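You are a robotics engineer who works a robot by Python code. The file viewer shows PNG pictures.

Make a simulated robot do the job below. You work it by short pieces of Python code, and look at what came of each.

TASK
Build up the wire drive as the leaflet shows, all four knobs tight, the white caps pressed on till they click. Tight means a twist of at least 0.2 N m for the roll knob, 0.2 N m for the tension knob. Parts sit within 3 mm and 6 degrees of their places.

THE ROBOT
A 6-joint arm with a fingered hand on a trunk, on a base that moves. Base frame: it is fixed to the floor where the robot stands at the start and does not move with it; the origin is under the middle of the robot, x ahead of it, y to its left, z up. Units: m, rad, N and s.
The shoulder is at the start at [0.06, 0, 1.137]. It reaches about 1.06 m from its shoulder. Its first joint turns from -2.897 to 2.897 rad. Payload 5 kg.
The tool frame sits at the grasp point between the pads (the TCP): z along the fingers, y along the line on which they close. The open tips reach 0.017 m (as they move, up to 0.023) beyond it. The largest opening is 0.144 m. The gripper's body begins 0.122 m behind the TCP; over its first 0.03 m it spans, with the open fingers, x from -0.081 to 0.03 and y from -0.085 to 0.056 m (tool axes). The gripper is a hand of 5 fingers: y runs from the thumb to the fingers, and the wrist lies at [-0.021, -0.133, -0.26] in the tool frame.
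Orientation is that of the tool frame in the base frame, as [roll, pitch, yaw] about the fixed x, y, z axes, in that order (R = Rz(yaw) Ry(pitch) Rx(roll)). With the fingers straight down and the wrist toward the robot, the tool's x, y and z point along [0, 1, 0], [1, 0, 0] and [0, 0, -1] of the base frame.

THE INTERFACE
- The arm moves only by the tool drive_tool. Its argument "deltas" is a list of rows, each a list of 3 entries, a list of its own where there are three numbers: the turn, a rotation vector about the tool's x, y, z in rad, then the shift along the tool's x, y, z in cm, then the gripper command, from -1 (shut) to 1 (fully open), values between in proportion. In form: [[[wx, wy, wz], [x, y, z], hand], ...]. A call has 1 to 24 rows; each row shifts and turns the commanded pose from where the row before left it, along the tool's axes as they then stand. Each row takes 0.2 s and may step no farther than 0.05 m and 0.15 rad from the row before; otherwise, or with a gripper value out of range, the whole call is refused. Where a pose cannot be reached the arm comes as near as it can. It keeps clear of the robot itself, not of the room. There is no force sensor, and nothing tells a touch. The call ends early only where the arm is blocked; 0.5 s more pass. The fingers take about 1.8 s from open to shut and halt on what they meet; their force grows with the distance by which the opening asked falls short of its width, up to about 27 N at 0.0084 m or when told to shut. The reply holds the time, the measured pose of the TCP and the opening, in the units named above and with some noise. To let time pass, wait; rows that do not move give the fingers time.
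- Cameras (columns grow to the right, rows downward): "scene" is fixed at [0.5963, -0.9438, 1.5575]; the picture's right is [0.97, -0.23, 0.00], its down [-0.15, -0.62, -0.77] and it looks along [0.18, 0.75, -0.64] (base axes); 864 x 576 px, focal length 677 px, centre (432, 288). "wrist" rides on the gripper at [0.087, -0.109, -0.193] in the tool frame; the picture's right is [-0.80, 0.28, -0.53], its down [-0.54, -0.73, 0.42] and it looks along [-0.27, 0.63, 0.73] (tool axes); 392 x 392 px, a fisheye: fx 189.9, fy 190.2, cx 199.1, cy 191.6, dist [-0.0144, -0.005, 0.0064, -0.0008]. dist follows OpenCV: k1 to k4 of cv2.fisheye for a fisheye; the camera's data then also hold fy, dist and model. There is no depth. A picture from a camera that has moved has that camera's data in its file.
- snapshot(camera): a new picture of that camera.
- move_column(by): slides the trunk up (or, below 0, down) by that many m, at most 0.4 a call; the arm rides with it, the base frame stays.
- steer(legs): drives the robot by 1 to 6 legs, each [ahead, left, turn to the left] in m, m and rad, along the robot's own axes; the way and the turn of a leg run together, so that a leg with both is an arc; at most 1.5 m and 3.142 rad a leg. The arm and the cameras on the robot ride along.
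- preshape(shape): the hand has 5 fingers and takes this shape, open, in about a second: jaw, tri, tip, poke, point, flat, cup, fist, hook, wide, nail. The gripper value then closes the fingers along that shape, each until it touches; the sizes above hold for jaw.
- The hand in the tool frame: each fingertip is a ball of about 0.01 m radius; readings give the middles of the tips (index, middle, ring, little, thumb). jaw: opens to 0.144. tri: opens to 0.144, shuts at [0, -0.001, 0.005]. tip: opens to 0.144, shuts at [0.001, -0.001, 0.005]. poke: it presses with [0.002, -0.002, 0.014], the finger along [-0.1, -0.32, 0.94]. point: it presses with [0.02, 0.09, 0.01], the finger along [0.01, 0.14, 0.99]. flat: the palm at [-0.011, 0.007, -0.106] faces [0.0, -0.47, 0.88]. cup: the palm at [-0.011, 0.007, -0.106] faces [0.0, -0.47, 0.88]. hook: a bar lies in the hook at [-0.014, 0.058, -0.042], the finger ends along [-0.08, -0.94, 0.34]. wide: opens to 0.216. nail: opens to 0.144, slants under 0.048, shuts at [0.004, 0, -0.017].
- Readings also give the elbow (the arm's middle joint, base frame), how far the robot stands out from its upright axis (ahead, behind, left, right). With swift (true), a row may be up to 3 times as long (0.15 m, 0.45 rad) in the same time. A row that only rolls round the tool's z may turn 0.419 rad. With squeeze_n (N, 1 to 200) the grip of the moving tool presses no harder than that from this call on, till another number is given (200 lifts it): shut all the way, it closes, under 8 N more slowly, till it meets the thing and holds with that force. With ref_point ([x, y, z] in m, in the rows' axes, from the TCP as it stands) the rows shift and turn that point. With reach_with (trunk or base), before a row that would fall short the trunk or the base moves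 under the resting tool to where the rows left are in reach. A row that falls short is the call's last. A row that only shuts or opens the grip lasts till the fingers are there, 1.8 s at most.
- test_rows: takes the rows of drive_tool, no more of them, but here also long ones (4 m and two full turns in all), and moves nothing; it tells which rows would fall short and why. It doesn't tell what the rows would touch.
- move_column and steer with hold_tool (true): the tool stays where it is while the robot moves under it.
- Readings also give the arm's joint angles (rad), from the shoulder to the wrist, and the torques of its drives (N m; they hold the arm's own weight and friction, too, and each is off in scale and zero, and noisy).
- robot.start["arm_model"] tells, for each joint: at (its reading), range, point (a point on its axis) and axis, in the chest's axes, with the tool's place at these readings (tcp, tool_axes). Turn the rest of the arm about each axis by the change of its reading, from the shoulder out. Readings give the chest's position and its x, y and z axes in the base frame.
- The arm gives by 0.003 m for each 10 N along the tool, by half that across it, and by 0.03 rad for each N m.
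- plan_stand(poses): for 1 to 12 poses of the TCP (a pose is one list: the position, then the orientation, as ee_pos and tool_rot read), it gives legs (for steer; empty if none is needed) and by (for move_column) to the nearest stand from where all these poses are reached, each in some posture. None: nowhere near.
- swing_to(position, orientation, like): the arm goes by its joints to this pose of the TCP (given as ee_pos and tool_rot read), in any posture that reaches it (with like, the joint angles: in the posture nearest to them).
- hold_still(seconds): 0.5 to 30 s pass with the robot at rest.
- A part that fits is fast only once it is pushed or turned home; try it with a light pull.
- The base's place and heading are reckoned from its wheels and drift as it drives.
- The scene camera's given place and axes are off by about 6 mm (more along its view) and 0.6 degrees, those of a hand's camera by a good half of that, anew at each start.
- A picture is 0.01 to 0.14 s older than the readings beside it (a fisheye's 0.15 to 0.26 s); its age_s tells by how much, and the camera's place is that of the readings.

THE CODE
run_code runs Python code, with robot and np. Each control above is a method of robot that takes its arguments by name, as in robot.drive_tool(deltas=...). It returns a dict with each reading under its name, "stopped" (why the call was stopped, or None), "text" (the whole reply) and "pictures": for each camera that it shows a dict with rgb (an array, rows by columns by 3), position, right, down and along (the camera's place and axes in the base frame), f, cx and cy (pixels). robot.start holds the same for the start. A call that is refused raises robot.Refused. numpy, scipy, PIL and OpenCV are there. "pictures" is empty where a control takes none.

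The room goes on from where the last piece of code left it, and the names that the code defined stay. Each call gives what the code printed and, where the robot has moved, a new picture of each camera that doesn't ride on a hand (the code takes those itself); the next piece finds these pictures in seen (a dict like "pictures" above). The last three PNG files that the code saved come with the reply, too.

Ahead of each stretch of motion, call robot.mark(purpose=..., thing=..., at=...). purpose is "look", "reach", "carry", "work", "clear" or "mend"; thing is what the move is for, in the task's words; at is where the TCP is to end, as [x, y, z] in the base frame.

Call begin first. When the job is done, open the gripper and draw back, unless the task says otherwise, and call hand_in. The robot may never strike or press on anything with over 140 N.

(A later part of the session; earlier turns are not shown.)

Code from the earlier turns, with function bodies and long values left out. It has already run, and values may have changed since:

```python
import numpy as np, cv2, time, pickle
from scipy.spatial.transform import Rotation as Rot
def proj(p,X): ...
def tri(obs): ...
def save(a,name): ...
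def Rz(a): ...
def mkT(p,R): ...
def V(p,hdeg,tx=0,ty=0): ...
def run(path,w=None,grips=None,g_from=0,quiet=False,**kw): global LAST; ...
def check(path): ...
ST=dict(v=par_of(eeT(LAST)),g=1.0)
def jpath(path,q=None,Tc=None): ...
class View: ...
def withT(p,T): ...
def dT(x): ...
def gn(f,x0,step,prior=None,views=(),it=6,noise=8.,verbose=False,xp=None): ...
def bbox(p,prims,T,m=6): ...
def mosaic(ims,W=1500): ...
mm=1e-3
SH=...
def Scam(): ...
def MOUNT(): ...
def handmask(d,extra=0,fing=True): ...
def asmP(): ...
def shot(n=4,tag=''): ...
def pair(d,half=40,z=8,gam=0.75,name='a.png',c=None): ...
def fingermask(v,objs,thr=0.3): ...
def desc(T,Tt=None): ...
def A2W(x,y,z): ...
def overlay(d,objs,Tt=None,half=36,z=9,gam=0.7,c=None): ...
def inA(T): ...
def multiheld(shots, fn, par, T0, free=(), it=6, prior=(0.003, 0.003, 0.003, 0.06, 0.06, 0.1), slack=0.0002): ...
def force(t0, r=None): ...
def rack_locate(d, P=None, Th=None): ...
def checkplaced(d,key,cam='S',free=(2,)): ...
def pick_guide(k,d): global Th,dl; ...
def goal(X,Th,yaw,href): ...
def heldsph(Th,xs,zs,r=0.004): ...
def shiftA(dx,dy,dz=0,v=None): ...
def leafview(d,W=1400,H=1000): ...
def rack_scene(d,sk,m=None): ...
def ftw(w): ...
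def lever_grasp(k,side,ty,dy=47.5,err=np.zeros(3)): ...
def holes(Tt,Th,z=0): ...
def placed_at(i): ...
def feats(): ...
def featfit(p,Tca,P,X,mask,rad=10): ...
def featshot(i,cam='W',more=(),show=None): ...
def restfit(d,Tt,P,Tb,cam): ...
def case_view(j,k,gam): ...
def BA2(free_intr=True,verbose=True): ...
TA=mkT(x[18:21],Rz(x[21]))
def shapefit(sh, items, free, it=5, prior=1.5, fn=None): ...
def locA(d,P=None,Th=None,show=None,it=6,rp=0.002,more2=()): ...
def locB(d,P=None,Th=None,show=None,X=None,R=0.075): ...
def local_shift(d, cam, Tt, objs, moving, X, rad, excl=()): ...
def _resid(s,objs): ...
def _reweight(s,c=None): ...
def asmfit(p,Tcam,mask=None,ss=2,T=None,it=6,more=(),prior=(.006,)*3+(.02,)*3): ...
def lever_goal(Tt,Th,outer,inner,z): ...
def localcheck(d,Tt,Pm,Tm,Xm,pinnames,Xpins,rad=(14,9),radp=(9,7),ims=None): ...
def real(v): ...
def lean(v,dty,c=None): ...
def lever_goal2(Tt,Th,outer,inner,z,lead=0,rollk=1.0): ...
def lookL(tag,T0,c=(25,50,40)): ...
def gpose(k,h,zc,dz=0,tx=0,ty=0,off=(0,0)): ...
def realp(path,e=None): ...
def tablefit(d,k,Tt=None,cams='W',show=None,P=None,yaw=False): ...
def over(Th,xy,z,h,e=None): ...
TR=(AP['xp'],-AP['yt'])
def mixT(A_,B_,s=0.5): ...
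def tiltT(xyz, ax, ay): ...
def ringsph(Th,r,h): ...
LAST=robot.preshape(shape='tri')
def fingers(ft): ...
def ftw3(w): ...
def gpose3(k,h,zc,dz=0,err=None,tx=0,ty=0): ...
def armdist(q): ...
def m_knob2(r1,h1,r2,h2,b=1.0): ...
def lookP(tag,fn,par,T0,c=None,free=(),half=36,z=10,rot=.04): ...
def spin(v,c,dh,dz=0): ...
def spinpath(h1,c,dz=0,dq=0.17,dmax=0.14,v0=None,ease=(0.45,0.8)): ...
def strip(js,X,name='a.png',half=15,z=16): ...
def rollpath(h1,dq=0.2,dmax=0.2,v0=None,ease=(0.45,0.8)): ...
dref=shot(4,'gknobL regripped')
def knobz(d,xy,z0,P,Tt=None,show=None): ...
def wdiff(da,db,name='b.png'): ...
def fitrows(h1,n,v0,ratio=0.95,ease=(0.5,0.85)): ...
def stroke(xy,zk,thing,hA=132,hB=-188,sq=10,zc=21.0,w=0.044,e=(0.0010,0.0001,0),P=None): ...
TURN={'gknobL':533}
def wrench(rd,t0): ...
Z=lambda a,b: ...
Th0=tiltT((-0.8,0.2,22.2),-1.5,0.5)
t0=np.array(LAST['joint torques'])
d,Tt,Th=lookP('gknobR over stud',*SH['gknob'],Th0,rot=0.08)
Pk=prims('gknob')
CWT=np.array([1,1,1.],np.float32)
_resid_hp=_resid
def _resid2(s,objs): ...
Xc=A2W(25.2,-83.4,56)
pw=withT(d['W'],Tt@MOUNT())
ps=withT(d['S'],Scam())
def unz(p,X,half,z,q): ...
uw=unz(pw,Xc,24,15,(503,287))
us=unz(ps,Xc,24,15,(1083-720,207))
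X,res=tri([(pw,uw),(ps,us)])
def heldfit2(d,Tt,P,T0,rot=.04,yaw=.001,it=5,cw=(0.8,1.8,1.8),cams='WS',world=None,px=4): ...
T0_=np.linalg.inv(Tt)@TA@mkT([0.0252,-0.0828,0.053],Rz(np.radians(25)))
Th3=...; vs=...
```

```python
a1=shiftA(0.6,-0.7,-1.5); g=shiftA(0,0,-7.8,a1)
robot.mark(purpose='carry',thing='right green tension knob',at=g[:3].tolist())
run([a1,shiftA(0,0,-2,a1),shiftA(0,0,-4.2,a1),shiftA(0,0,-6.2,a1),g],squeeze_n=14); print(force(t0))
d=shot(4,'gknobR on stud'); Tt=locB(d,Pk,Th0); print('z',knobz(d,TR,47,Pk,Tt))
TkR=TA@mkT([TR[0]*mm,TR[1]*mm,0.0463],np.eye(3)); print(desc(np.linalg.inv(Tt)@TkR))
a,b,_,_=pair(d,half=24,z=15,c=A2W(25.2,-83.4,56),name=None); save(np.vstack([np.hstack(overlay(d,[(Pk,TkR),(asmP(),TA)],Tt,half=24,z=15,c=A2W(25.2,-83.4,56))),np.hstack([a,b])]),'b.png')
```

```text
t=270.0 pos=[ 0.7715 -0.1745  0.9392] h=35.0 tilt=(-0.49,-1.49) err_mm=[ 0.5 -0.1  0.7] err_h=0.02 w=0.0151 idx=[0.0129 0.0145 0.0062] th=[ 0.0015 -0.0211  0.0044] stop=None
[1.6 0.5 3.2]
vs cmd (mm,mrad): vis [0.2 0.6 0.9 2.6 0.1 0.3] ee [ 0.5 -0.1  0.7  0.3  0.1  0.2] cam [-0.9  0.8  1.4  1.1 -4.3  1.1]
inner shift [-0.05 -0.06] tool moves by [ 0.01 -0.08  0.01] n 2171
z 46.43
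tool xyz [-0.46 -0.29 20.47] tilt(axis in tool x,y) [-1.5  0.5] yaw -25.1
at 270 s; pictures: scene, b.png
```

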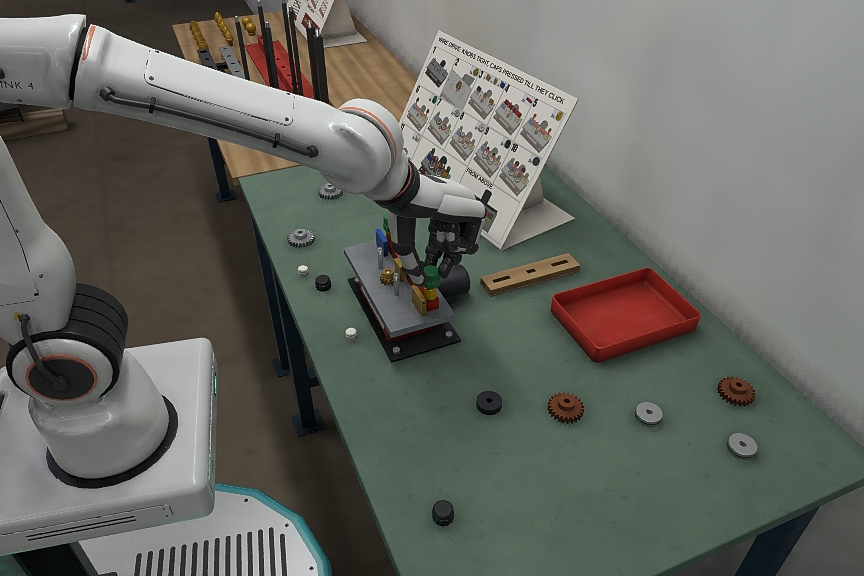

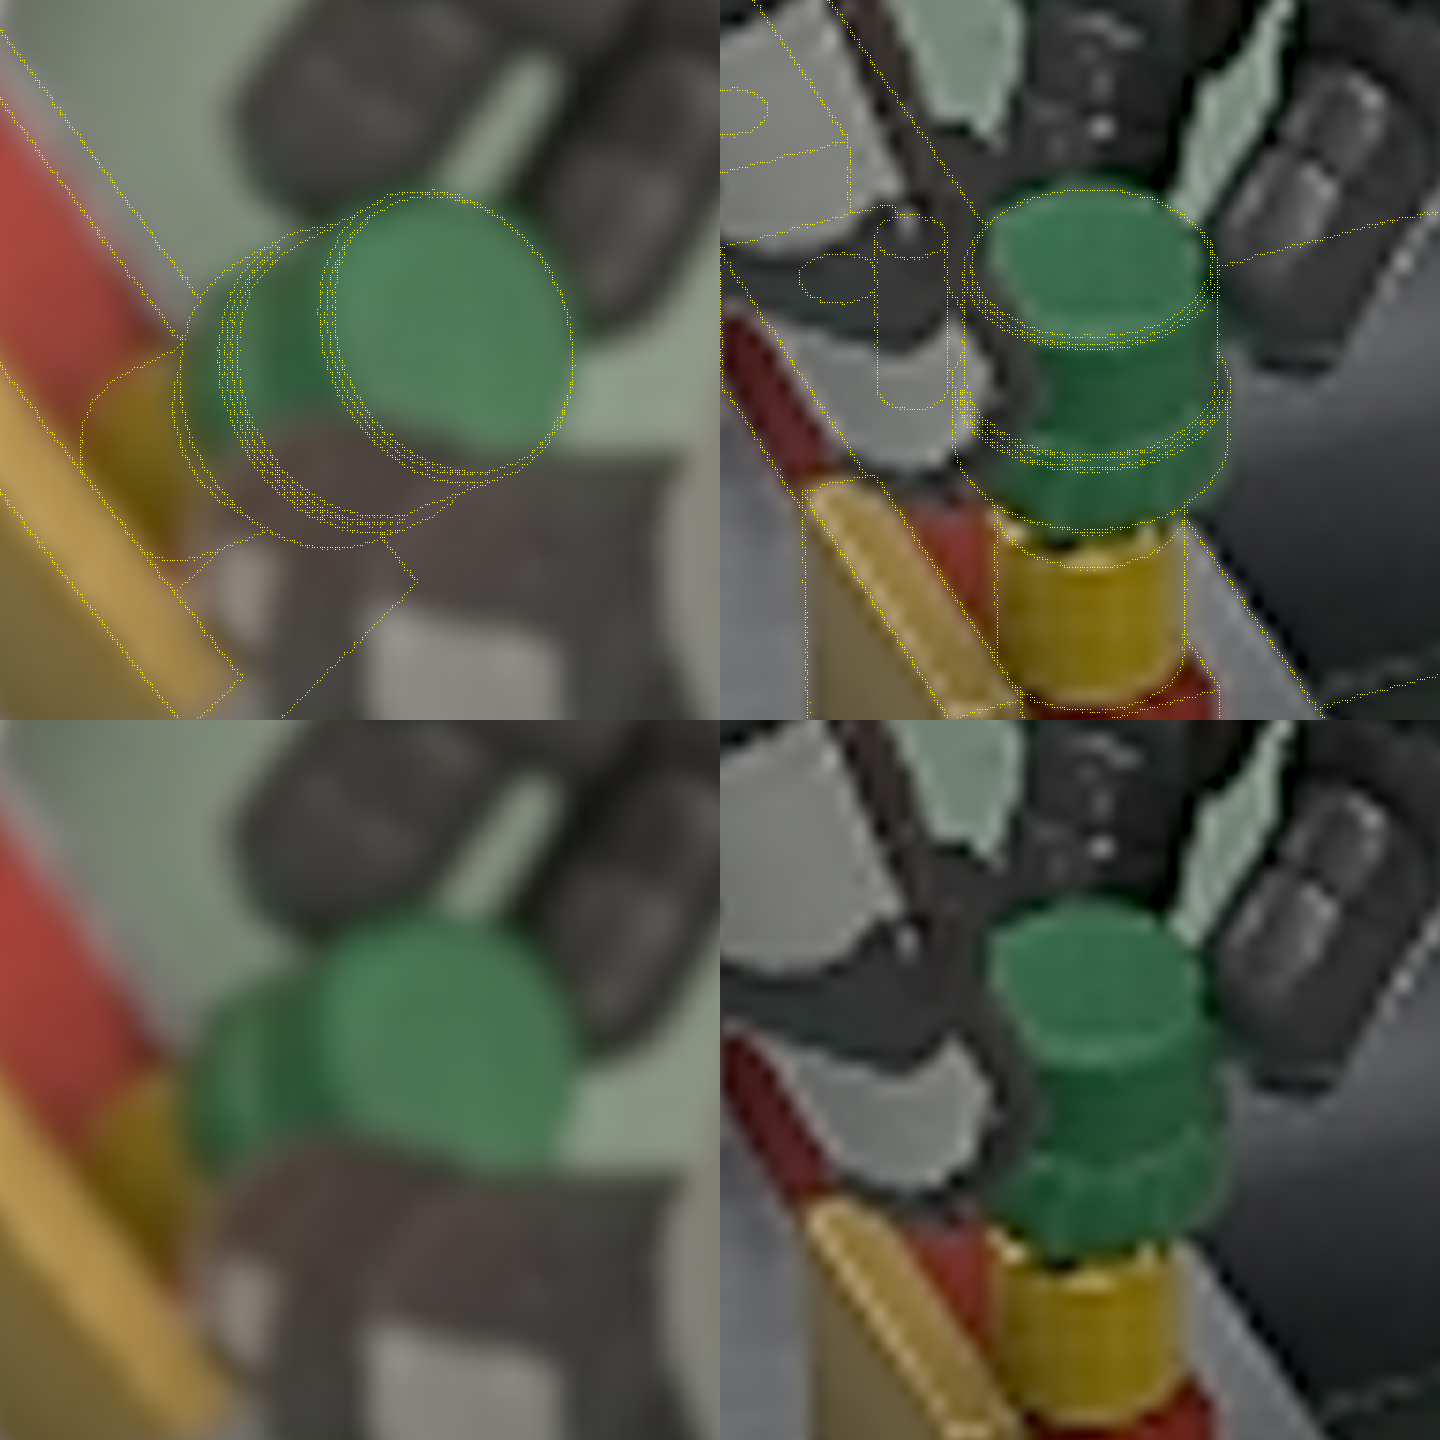

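```python
s0=ST['v'].copy(); vb=V(A2W(TR[0],TR[1],0)-np.array([0.0006,0.0002,0]),-5); vb[2]=s0[2]
print((vb-s0)[:3]*1000)
fr=[0.08,0.22,0.38,0.56,0.77,0.9,1.0]; fr=[0.07,0.2,0.35,0.5,0.66,0.83,1.0]
p=[s0+(vb-s0)*f for f in fr]+fitrows(-188,17,vb,ease=(0.7,0.9)); print(len(p),check(p)[:120]); J=jpath(p); print(J[:,7].all(),np.abs(np.diff(J[:,:7],axis=0)).max(0).round(2),jpath([V(vb[:3],h) for h in range(30,131,5)])[-4:].round(2))
robot.mark(purpose='work',thing='right green tension knob',at=vb[:3].tolist())
run(p,squeeze_n=12); print(np.array(LAST['fingertips'])[[0,1,4]].ravel()*1000); TURN['gknobR']=223
d=shot(4,'gknobR turned 223'); print(knobz(d,TR,46,Pk)); strip((-2,-1),A2W(25.2,-83.4,50),half=17,z=16)
```

```text
[ 0.1015 -0.5207  0.    ]
24 every row is in reach
fingertips at the last pose, as now bent (base frame): [[0.755, -0.185, 0.932], [0.757, -0.159, 0.
True [0.06 0.08 0.   0.09 0.2  0.18 0.29] [[ 0.04  0.32  0.    1.6  -0.05  1.9  -2.77  1.  ]
 [ 0.02  0.34  0.    1.56 -0.1   1.96 -2.85  1.  ]
 [ 0.01  0.37  0.    1.53 -0.16  2.02 -2.94  1.  ]
 [-0.01  0.39  0.    1.5  -0.23  2.09 -3.    0.  ]]
t=275.2 pos=[ 0.7732 -0.1754  0.94  ] h=-188.1 tilt=(0.21,0.34) err_mm=[ 2.1 -0.5  1.5] err_h=-0.15 w=0.0158 idx=[0.0121 0.0144 0.0059] th=[-0.0001 -0.0208  0.0039] stop=None
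[ 12.1  14.4   5.9 -13.2  17.3   4.5  -0.1 -20.8   3.9]
45.82
at 275 s; pictures: scene, a.png
```

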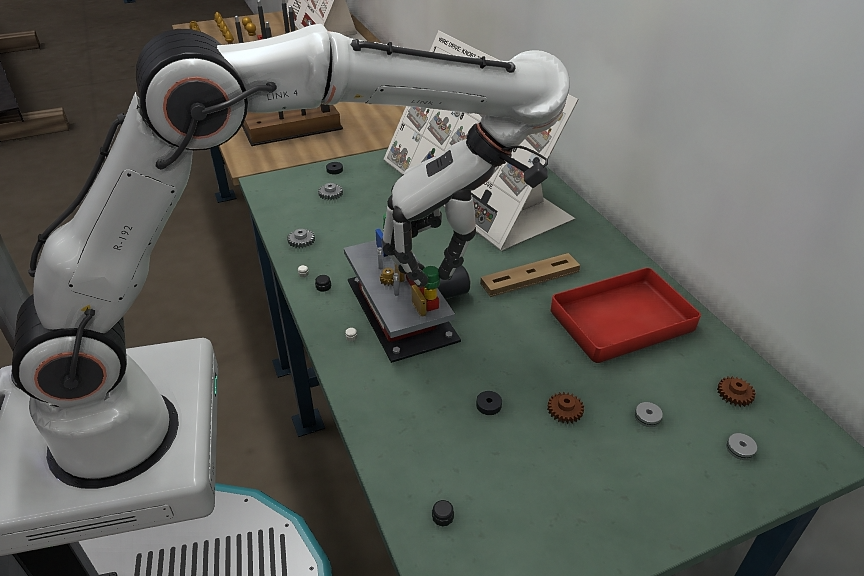

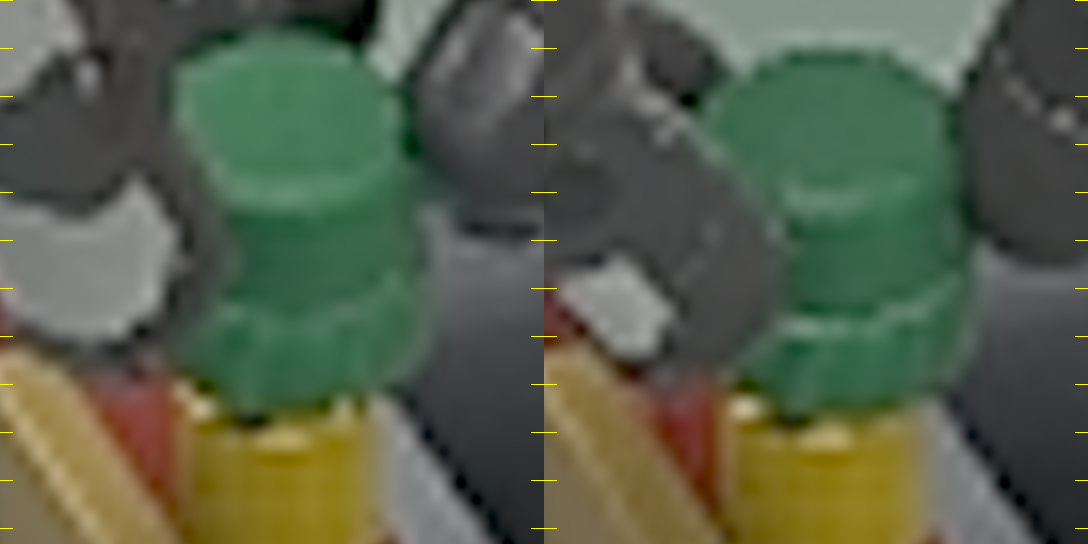

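```python
J=jpath([V(vb[:3],h) for h in range(-190,-221,-5)]); print(J.round(2)); 
eR=(0.0008,0.0001,0)
stroke(TR,45.3,'right green tension knob',hA=120,hB=-205,e=eR); TURN['gknobR']+=325
d=shot(4,'gknobR turned %d'%TURN['gknobR']); print(knobz(d,TR,44.7,Pk),LAST['joint angles']); strip((-2,-1),A2W(25.2,-83.4,50),half=17,z=16)
```

```text
[[-0.15  0.5   0.    1.33 -0.77  2.48  2.5   1.  ]
 [-0.13  0.49  0.    1.34 -0.7   2.45  2.59  1.  ]
 [-0.11  0.48  0.    1.36 -0.63  2.41  2.69  1.  ]
 [-0.09  0.47  0.    1.38 -0.56  2.36  2.78  1.  ]
 [-0.08  0.46  0.    1.4  -0.49  2.31  2.88  1.  ]
 [-0.06  0.44  0.    1.42 -0.42  2.26  2.98  1.  ]
 [-0.04  0.43  0.    1.44 -0.35  2.2   3.    0.  ]]
t=286.9 pos=[ 0.7712 -0.1734  0.9397] h=-205.2 tilt=(0.03,0.40) err_mm=[0.3 1.4 0.7] err_h=-0.22 w=0.0156 idx=[0.0136 0.013  0.0052] th=[-0.0018 -0.0232  0.0035] stop=None
[ 13.6  13.    5.2 -11.6  15.    6.4  -1.8 -23.2   3.5]
44.59 [-0.096, 0.475, 0.0, 1.374, -0.565, 2.36, 2.793]
at 287 s; pictures: scene, a.png
```

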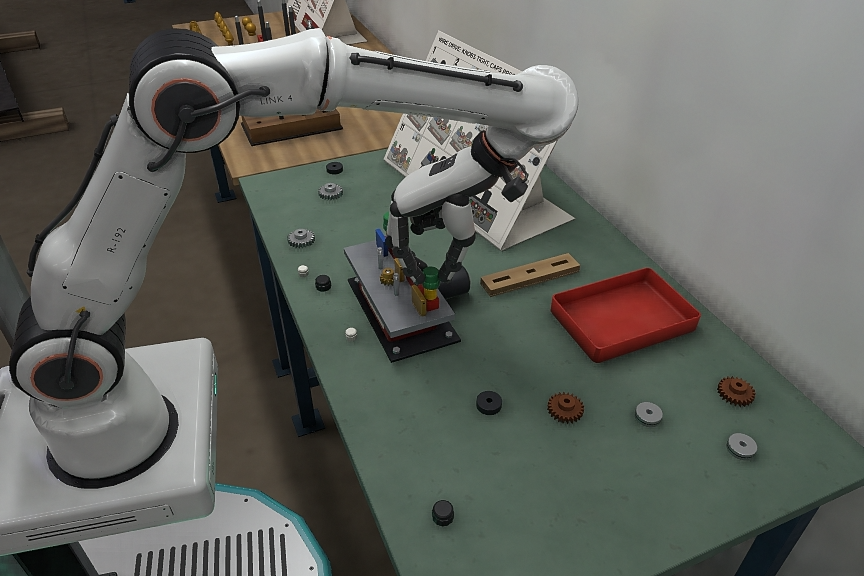

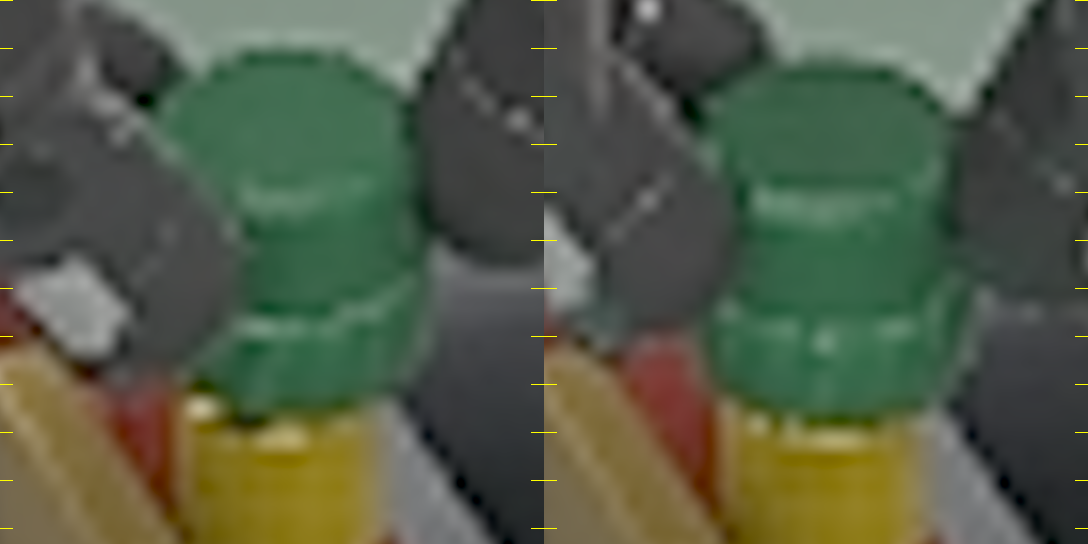

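```python
zk=44.59
for _ in range(2):
    stroke(TR,zk-0.5,'right green tension knob',hA=120,hB=-205,e=eR); TURN['gknobR']+=325
    d=shot(4,'gknobR turned %d'%TURN['gknobR']); z2=knobz(d,TR,zk-1.1,Pk); print(TURN,z2); dz=zk-z2; zk=z2
    if dz<0.6: break
strip((-3,-2,-1),A2W(25.2,-83.4,50),half=17,z=14)
```

```text
t=298.8 pos=[ 0.7705 -0.1755  0.9357] h=-205.3 tilt=(0.02,0.46) err_mm=[-0.4 -0.7 -2. ] err_h=-0.34 w=0.0180 idx=[0.0134 0.0137 0.0053] th=[-0.0012 -0.0219  0.0044] stop=None
[ 13.4  13.7   5.3 -13.   17.6   5.   -1.2 -21.9   4.4]
{'gknobL': 1813, 'gknobR': 873} 43.7
t=311.4 pos=[ 0.7711 -0.175   0.9363] h=-205.4 tilt=(0.09,0.57) err_mm=[ 0.2 -0.2 -0.6] err_h=-0.39 w=0.0177 idx=[0.0131 0.0144 0.0045] th=[ 0.0005 -0.0232  0.0039] stop=None
[ 13.1  14.4   4.5 -12.6  16.5   4.6   0.5 -23.2   3.9]
{'gknobL': 1813, 'gknobR': 1198} 42.24
at 311 s; pictures: scene, a.png
```

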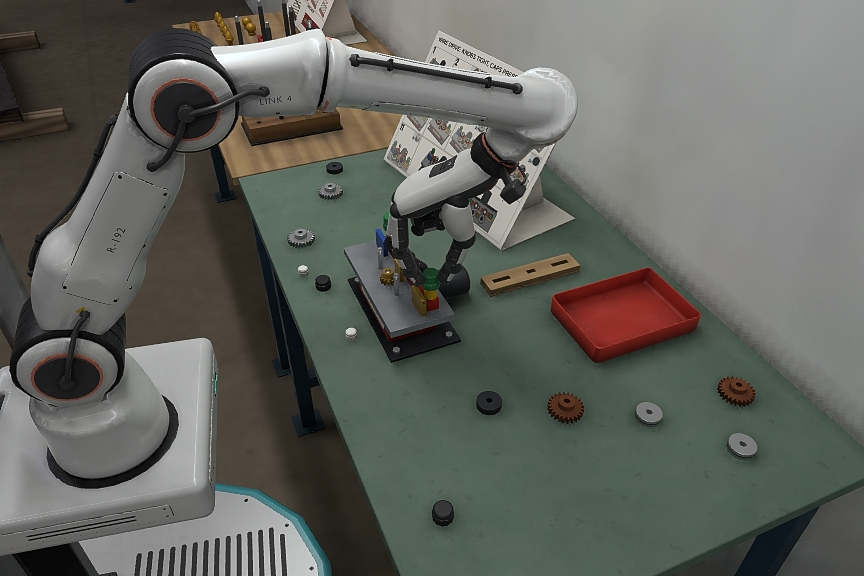

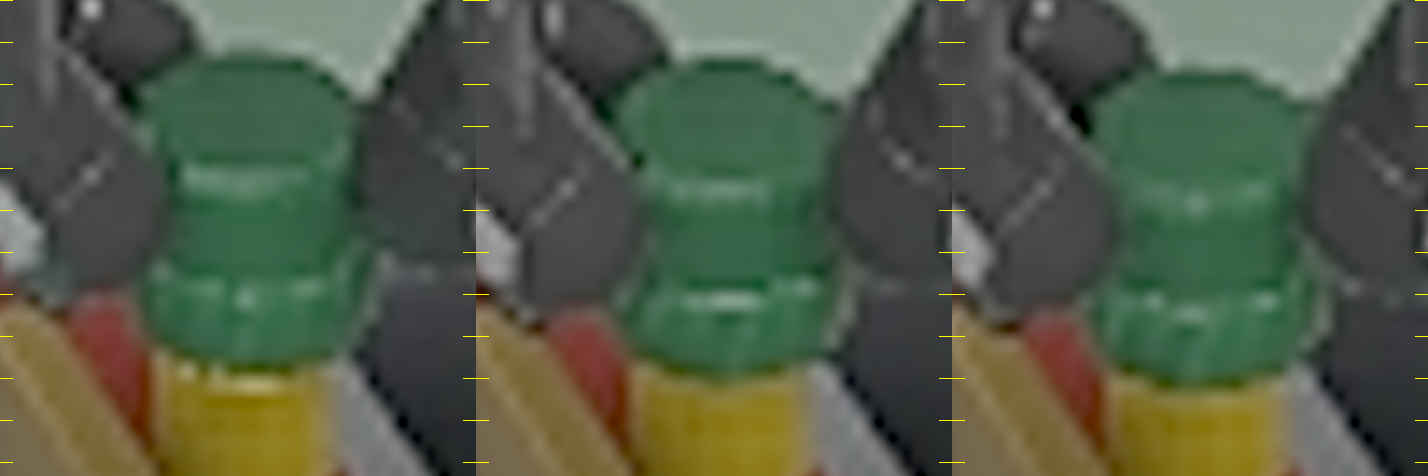

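```python
def tighten(hend,sq=24,step=32,lag=5.5):
    while True:
        h=np.degrees(ST['v'][3]); h1=max(h-step,hend)
        if h-h1<3: return False
        run(rollpath(h1,0.2,0.19,ease=(0.8,)),w=0,squeeze_n=sq); ft=np.array(LAST['fingertips'])*1000; print(ft[[0,1,4]].ravel())
        if ft[4][0]<-lag: return True
stroke(TR,41.7,'right green tension knob',hA=120,hB=-90,e=eR); TURN['gknobR']+=210
ok=tighten(-208); print(ok,np.degrees(ST['v'][3])); TURN['gknobR']+=-90-np.degrees(ST['v'][3])
d1=shot(4,'gknobR tighten'); print(TURN,knobz(d1,TR,41.3,Pk)); wdiff(dref,d1); strip((-2,-1),A2W(25.2,-83.4,50),half=17,z=14)
```

```text
t=323.2 pos=[ 0.773  -0.1734  0.9354] h=-90.3 tilt=(-0.03,0.52) err_mm=[2.1 1.4 0. ] err_h=-0.34 w=0.0159 idx=[0.0134 0.0149 0.0066] th=[ 0.0028 -0.0207  0.0039] stop=None
[ 13.4  14.9   6.6 -12.4  16.1   4.9   2.8 -20.7   3.9]
t=324.6 pos=[ 0.773  -0.1734  0.9354] h=-122.3 tilt=(0.09,0.11) err_mm=[2.1 1.4 0. ] err_h=-0.26 w=0.0135 idx=[0.0142 0.0143 0.0055] th=[ 0.0013 -0.0207  0.0038] stop=None
[ 14.2  14.3   5.5 -13.3  15.4   5.3   1.3 -20.7   3.8]
t=325.7 pos=[ 0.7728 -0.1732  0.9353] h=-154.2 tilt=(0.15,0.11) err_mm=[ 1.9  1.6 -0.1] err_h=-0.17 w=0.0130 idx=[0.0142 0.0143 0.0055] th=[ 0.0013 -0.0207  0.0038] stop=None
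[ 14.2  14.3   5.5 -11.6  15.5   5.9   1.3 -20.7   3.8]
t=327.1 pos=[ 0.7728 -0.1736  0.9353] h=-186.0 tilt=(-0.21,0.34) err_mm=[ 1.9  1.2 -0.1] err_h=-0.03 w=0.0129 idx=[0.013  0.0132 0.0063] th=[-0.0018 -0.0212  0.0039] stop=None
[ 13.   13.2   6.3 -11.6  15.5   5.9  -1.8 -21.2   3.9]
t=328.1 pos=[ 0.7726 -0.1739  0.9351] h=-208.0 tilt=(-0.09,0.34) err_mm=[ 1.7  0.9 -0.3] err_h=-0.03 w=0.0130 idx=[0.0127 0.0133 0.0069] th=[-0.0018 -0.0212  0.0039] stop=None
[ 12.7  13.3   6.9 -11.4  15.7   6.1  -1.8 -21.2   3.9]
False -208.0
{'gknobL': 1813, 'gknobR': np.float64(1526.0)} 40.42
at 328 s; pictures: scene, b.png, a.png
```

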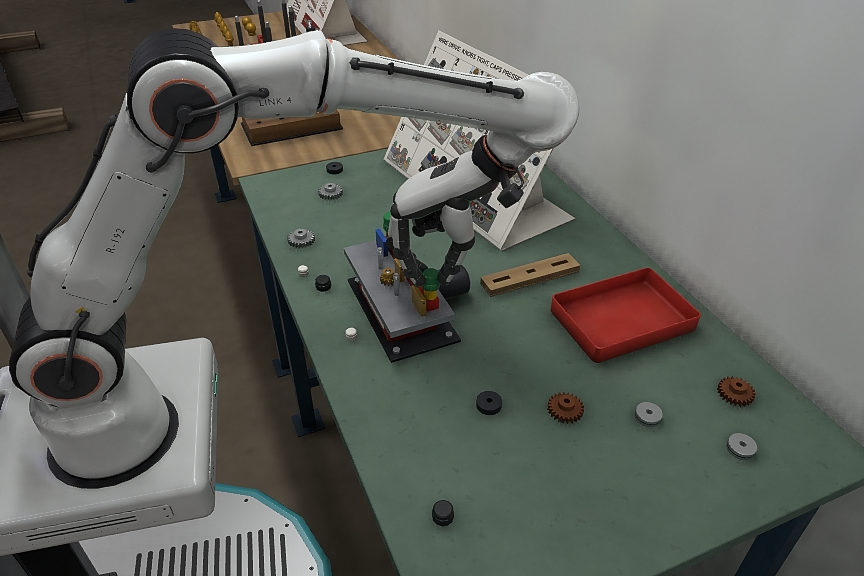

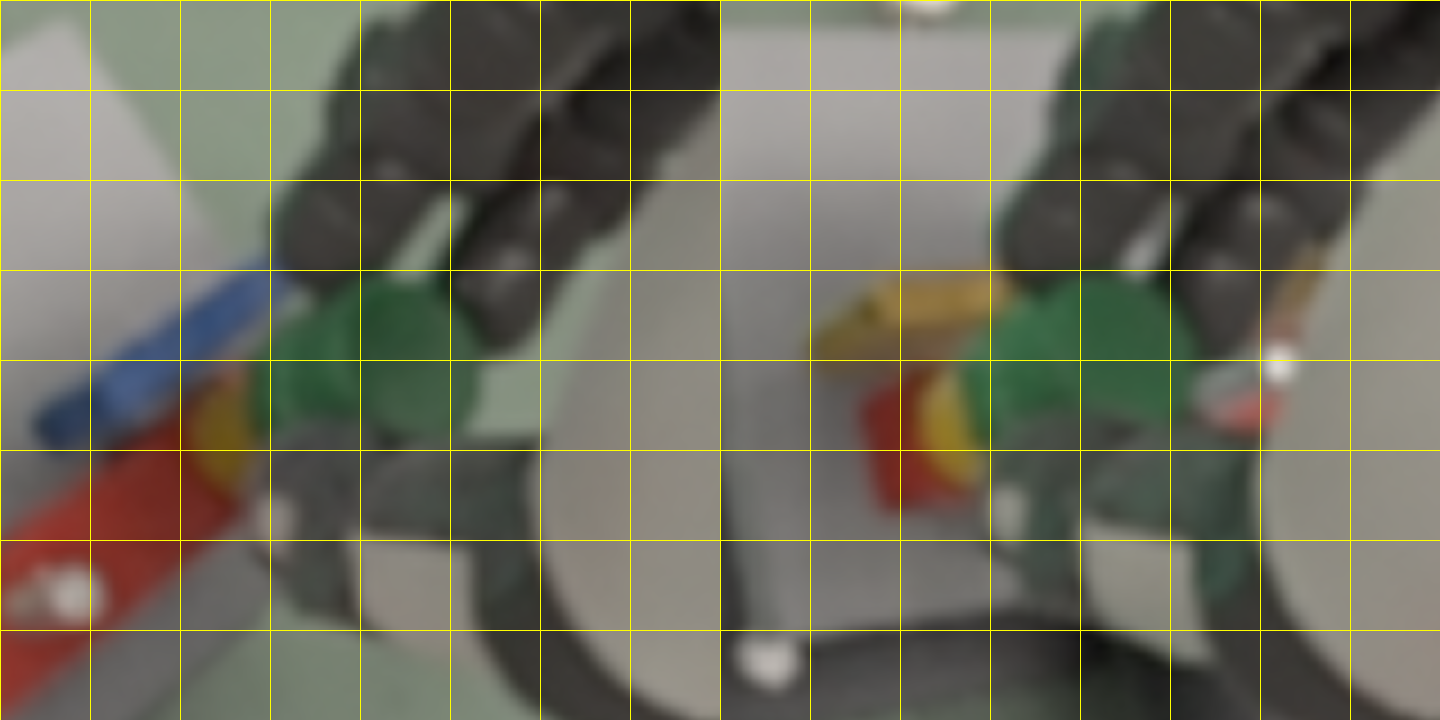

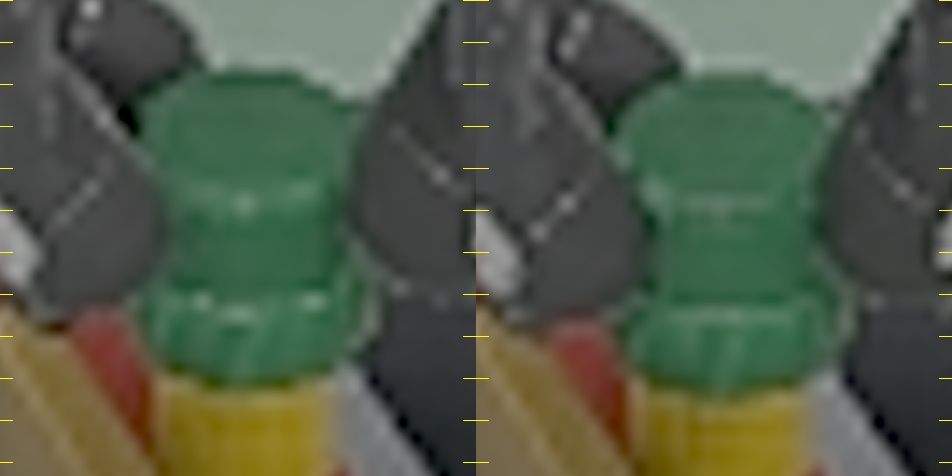

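```python
def regrip(xy,zk,thing,hA,sq=24,zc=21.5,w=0.038,e=eR):
    vb=V(A2W(xy[0],xy[1],zk+zc)-np.array(e),np.degrees(ST['v'][3]))
    robot.mark(purpose='reach',thing=thing,at=vb[:3].tolist())
    run([ST['v'].copy(),vb]+rollpath(hA,0.45,0.38,vb),w=w,squeeze_n=sq,quiet=True)
    robot.mark(purpose='work',thing=thing,at=vb[:3].tolist())
regrip(TR,41.1,'right green tension knob',-80)
run([ST['v'].copy()]+rollpath(-125,0.18,0.17,ease=(0.7,)),w=0,squeeze_n=24); ft=np.array(LAST['fingertips'])*1000; print(ft[[0,1,4]].ravel())
ok=ft[4][0]<-5.5 or tighten(-208,step=28); print(ok,np.degrees(ST['v'][3])); TURN['gknobR']+=-80-np.degrees(ST['v'][3])
d1=shot(4,'gknobR tighten 2'); print(TURN,knobz(d1,TR,41,Pk)); wdiff(dref,d1); strip((-2,-1),A2W(25.2,-83.4,50),half=17,z=14)
```

```text
t=334.6 pos=[ 0.7725 -0.1739  0.9339] h=-124.9 tilt=(0.15,0.00) err_mm=[ 1.6  0.9 -1.4] err_h=0.11 w=0.0154 idx=[0.0124 0.0157 0.0045] th=[-0.0039 -0.0201  0.0042] stop=None
[ 12.4  15.7   4.5 -13.   16.    4.7  -3.9 -20.1   4.2]
t=335.5 pos=[ 0.7724 -0.1741  0.934 ] h=-152.8 tilt=(-0.15,0.29) err_mm=[ 1.5  0.7 -1.3] err_h=0.20 w=0.0145 idx=[0.0113 0.0148 0.005 ] th=[-0.0061 -0.02    0.0028] stop=None
[ 11.3  14.8   5.  -13.5  14.9   5.2  -6.1 -20.    2.8]
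True -153.0
{'gknobL': 1813, 'gknobR': np.float64(1599.0)} 40.11
at 336 s; pictures: scene, b.png, a.png
```

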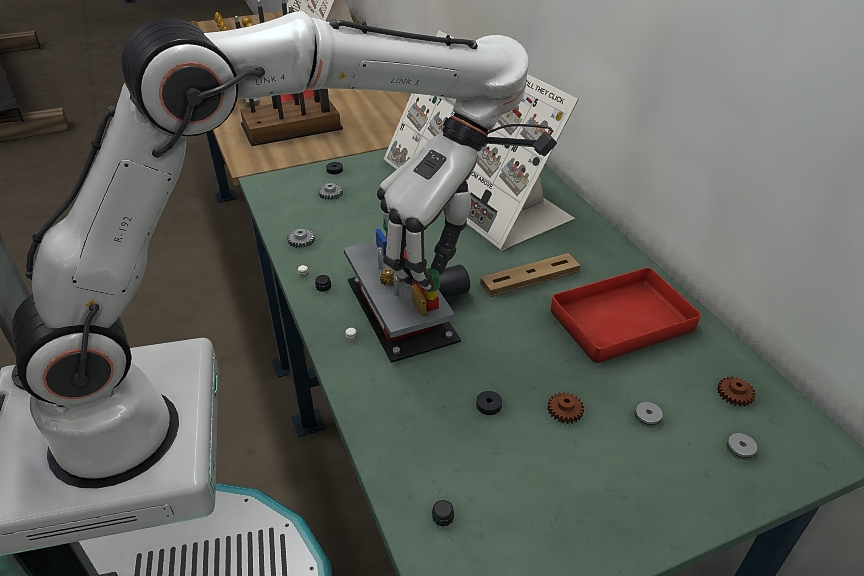

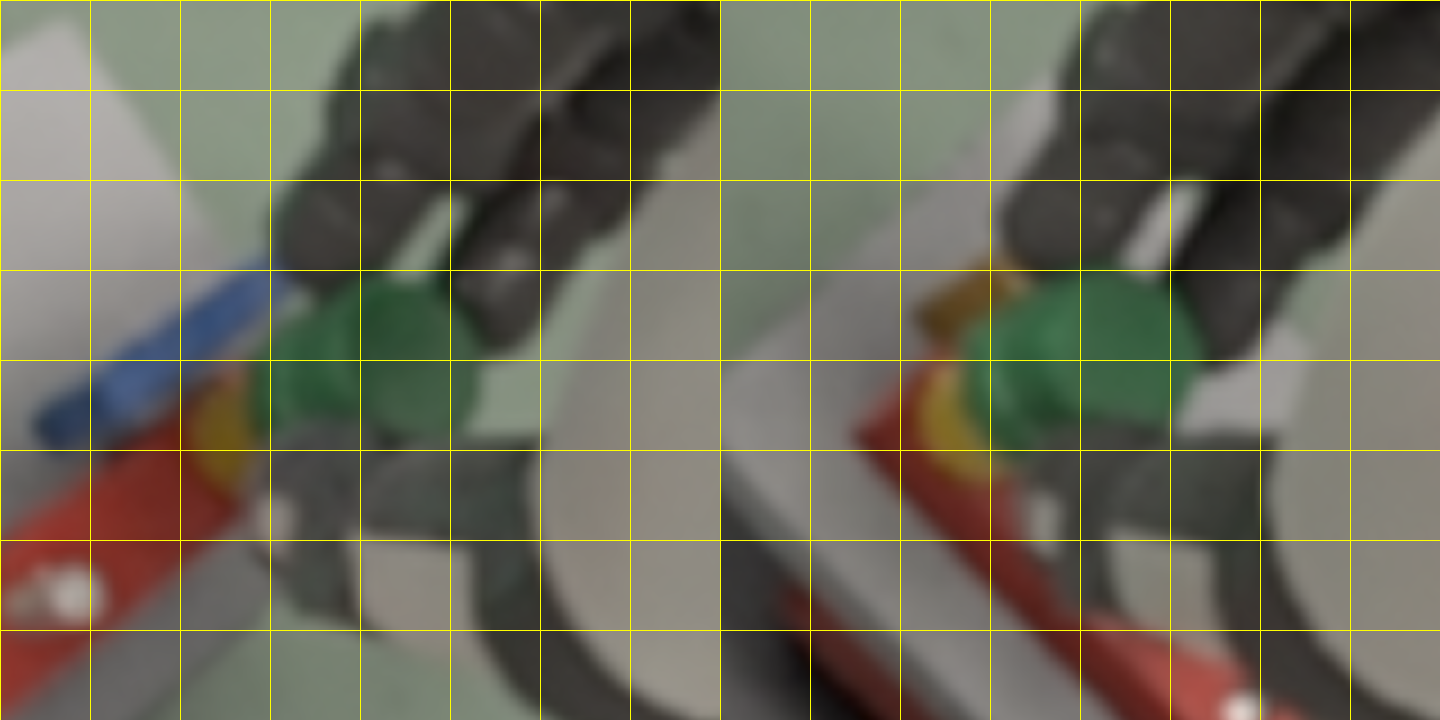

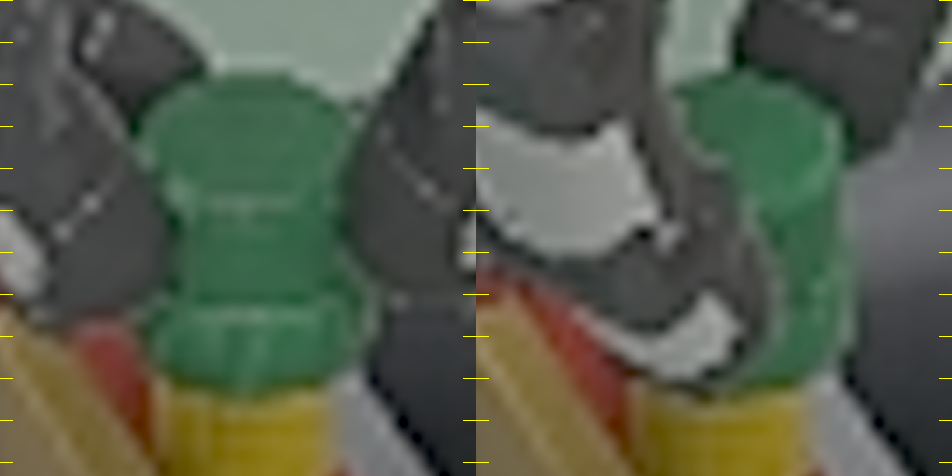

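```python
import inspect
names=['V','plan','check','jpath','up','shiftA','lean','gpose','gpose3','over','aim','A2W','tiltT','spin','spinpath','fitrows','clearance','ringsph','shot','tablefit','locA','locB','lookP','heldfit2','multiheld','localcheck','mixT','checkplaced','set_placed','strip','wdiff','overlay','pair','zoom','mosaic','save','inA','desc','prims','obT','m_knob2']
miss=[]
out=''
for n in names:
    try: out+=inspect.getsource(globals()[n])+'\n'
    except Exception as e: miss.append(n)
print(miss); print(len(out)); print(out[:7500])
```

```text
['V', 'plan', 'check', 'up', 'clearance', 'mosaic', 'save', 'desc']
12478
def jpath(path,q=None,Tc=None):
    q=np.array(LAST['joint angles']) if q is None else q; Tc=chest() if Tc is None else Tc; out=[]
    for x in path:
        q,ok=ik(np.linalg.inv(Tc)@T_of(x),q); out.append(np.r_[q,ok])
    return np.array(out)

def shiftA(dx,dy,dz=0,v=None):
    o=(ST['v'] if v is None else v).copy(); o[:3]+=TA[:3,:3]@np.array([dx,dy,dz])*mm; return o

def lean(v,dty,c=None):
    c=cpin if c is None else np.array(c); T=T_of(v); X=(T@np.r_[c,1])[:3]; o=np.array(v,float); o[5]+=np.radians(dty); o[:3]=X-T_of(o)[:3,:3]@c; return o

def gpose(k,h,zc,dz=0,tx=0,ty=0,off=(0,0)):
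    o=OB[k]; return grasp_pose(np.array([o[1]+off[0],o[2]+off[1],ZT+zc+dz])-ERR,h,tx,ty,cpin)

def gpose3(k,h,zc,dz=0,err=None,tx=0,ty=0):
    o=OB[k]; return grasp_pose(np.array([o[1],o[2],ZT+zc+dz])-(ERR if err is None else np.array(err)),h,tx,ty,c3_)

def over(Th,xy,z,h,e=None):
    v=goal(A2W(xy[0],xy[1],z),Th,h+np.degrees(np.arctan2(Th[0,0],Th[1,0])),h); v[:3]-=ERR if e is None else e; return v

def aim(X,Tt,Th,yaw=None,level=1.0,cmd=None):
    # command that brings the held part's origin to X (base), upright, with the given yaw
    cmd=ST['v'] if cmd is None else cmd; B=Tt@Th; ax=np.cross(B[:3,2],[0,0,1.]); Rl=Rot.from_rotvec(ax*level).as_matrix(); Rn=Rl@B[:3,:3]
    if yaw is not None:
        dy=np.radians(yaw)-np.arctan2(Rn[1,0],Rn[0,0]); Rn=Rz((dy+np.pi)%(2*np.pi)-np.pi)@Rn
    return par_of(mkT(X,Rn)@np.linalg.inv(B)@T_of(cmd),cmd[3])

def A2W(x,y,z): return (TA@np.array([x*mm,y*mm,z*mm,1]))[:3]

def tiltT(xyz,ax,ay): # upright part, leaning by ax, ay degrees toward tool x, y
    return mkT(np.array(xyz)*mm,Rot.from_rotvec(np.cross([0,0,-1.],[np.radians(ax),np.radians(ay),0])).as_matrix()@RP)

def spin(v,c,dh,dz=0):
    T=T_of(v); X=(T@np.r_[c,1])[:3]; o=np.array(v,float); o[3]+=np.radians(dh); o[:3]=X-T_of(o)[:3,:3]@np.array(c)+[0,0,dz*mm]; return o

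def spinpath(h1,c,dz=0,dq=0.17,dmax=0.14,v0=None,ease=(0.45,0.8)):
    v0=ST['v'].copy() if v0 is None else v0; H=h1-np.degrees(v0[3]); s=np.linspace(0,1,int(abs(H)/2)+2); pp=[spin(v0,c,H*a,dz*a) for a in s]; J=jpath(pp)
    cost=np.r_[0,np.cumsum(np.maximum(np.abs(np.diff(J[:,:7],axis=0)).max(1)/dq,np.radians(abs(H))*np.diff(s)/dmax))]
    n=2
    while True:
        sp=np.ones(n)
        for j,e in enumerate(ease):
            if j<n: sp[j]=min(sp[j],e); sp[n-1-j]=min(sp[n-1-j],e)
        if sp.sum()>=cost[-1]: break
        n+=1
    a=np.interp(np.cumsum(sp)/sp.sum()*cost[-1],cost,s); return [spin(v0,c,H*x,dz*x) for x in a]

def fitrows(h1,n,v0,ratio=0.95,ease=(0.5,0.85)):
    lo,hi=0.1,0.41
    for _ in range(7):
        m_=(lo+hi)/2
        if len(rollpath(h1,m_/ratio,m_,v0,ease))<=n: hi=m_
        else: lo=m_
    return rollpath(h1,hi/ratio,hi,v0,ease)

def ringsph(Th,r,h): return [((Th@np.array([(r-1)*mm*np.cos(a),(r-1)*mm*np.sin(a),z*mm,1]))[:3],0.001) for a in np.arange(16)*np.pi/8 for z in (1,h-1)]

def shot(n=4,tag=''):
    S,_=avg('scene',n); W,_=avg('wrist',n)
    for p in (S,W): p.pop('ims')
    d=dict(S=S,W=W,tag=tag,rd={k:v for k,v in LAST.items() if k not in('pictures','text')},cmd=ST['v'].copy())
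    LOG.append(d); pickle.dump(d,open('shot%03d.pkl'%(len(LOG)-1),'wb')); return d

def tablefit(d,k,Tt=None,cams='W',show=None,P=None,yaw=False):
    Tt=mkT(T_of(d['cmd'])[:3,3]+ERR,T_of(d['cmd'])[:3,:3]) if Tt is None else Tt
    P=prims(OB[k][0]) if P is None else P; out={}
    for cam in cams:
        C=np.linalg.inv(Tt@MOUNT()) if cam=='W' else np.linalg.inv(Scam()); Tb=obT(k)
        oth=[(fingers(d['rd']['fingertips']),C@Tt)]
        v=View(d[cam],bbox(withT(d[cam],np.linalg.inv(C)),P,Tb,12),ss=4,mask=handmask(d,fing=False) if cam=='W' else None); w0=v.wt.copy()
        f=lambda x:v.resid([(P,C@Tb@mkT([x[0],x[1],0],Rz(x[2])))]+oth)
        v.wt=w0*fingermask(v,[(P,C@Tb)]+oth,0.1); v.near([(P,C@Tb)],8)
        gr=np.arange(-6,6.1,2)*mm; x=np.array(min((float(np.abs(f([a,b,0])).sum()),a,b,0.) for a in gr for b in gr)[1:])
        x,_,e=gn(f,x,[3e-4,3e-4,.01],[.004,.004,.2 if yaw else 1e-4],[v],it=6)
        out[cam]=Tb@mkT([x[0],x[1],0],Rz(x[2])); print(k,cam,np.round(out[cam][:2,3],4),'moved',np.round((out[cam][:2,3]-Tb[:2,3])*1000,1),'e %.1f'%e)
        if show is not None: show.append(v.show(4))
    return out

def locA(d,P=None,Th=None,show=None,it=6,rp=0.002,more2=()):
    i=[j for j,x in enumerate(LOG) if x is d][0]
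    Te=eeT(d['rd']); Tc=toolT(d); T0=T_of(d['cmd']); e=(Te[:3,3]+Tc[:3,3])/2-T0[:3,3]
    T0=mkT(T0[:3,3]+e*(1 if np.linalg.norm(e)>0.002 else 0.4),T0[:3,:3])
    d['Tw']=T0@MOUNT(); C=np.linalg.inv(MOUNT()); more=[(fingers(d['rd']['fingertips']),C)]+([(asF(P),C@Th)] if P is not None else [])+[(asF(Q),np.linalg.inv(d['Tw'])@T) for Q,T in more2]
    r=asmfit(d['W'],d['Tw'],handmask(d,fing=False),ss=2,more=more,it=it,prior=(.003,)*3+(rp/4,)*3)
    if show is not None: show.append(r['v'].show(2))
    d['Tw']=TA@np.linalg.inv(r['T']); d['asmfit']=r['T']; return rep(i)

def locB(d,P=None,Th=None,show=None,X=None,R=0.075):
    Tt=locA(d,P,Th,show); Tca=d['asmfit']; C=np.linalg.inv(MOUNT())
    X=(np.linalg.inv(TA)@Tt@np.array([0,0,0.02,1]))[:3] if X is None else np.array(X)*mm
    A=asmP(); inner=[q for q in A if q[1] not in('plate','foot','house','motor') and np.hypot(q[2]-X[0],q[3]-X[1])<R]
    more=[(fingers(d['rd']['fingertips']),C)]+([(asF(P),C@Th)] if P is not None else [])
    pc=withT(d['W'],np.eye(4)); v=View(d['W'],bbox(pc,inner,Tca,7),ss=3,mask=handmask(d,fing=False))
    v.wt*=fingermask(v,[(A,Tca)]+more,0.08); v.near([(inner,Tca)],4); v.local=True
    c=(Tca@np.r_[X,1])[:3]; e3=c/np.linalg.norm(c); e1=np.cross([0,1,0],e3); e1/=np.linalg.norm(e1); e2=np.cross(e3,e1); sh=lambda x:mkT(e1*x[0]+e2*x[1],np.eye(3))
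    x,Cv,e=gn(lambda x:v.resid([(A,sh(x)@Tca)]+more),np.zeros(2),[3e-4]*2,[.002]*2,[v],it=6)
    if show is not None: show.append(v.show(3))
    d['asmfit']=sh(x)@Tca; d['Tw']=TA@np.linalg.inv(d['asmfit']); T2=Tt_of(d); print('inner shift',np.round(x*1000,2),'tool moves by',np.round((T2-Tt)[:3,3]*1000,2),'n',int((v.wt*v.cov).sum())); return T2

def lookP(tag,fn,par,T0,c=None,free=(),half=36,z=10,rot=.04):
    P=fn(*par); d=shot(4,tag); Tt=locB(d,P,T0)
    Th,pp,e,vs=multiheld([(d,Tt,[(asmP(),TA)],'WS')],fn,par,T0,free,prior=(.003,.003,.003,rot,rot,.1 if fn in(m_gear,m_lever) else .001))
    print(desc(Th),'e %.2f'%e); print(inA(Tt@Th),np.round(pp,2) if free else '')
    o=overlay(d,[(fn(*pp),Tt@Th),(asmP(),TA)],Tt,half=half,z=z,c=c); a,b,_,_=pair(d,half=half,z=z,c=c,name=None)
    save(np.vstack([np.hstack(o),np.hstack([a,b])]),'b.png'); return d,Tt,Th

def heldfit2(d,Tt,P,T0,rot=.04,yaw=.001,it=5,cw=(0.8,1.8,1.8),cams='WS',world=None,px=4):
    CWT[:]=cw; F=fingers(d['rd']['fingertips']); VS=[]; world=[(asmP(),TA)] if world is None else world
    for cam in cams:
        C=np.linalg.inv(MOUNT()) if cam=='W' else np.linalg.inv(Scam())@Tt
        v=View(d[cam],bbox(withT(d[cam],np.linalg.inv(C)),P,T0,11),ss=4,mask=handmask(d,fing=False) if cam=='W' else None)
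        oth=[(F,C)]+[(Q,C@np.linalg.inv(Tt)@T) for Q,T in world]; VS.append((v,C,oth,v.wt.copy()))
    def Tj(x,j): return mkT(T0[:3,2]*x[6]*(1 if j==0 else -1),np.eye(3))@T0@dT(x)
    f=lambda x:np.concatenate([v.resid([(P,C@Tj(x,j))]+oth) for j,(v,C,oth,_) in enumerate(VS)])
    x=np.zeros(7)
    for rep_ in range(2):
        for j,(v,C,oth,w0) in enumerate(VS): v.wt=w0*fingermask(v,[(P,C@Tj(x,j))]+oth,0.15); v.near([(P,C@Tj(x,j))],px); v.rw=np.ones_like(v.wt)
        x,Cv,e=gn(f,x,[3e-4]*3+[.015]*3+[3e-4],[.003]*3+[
at 336 s; pictures: none, as the robot has not moved
```

```python
print(np.round(ST['v'],4), np.degrees(ST['v'][3]))
robot.mark(purpose='work',thing='right tension knob',at=ST['v'][:3].tolist())
run(rollpath(-170,0.2,0.19),w=0,squeeze_n=24)
print(np.round(np.array(LAST['fingertips'])[[0,1,4]]*1000,1))
d1=shot(4,'gknobR tighten 3'); rdA=dict(LAST)
print(np.round(LAST['joint torques'],2))
a,b,_,_=pair(d1,half=50,z=6)
```

```text
[ 0.7709 -0.1748  0.9353 -2.6704  0.      0.    ] -153.0
t=336.6 pos=[ 0.7716 -0.1736  0.9346] h=-169.5 tilt=(0.02,0.29) err_mm=[ 0.7  1.2 -0.7] err_h=0.53 w=0.0136 idx=[0.0136 0.0154 0.0055] th=[-0.0065 -0.0184  0.0027] stop=None
[[ 13.6  15.4   5.5]
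 [-13.4  13.8   5.3]
 [ -6.5 -18.4   2.7]]
[ -1.39 -28.78  -0.28  -8.7    0.03   2.29   0.63]
at 337 s; pictures: scene, a.png
```

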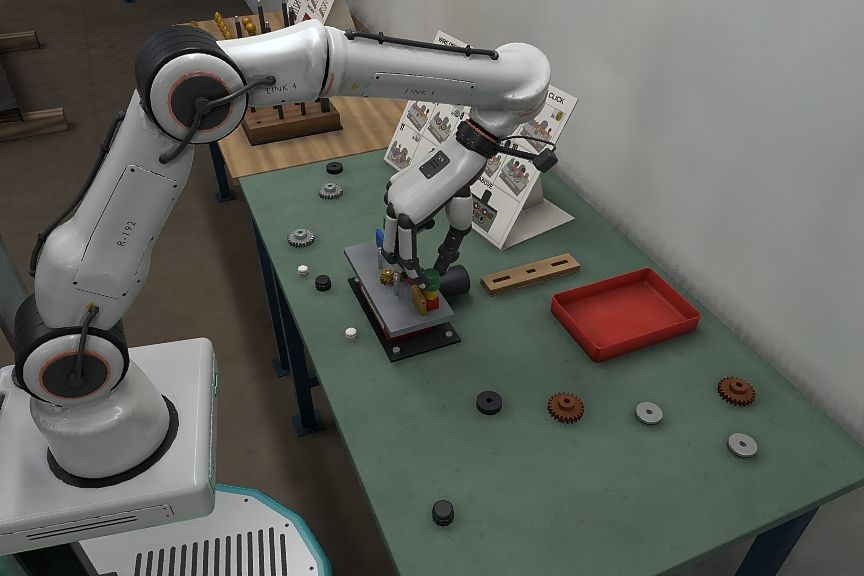

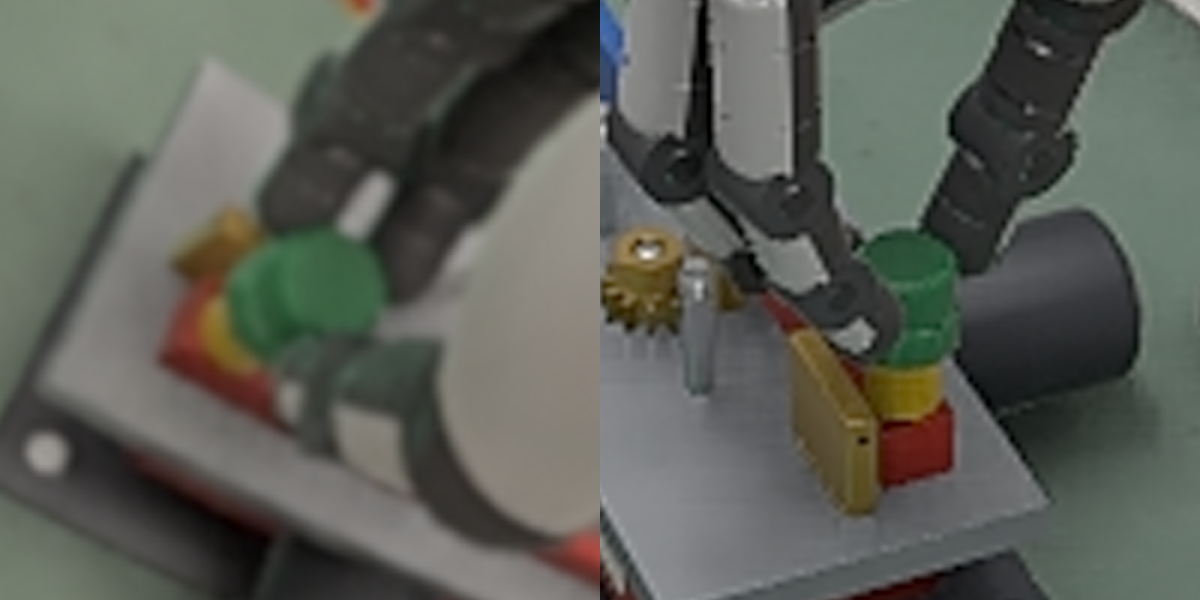

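```python
robot.mark(purpose='clear',thing='right tension knob',at=ST['v'][:3].tolist())
run([ST['v'].copy()]*2,w=0.042); d2=shot(4,'gknobR released')
print(np.round(wrench(rdA,LAST['joint torques']),2))
Ta=locA(d1,Pk,tiltT((0,0,21.5),0,0),rp=0.03); Tb=locA(d2,Pk,tiltT((0,0,21.5),0,0),rp=0.03)
print('springback mrad',np.round(Rot.from_matrix(Ta[:3,:3].T@Tb[:3,:3]).as_rotvec()*1000,1))
print(knobz(d2,TR,41.2,Pk))
```

```text
t=338.5 pos=[ 0.771  -0.1736  0.9343] h=-169.9 tilt=(-0.09,0.06) err_mm=[ 0.1  1.2 -1. ] err_h=0.07 w=0.0415 idx=[0.0115 0.0314 0.0049] th=[ 0.     -0.0326  0.0051] stop=None
[ -0.61 -11.3   -0.9   -2.03   0.29  -0.44]
vs cmd (mm,mrad): vis [ 0.   1.8 -1.4 15.3  4.8  7. ] ee [ 0.7  1.2 -0.7  9.3  0.4  5. ] cam [ 1.2  1.2 -1.8 11.3 -3.6  2. ]
vs cmd (mm,mrad): vis [-0.9  1.3 -0.7  5.6  9.3  5.8] ee [ 0.1  1.2 -1.   1.3 -1.6  1. ] cam [ 0.9  1.2 -1.1  2.9 -1.2 -1.7]
springback mrad [ 4.4 -1.2  9.7]
40.92
at 338 s; pictures: scene
```

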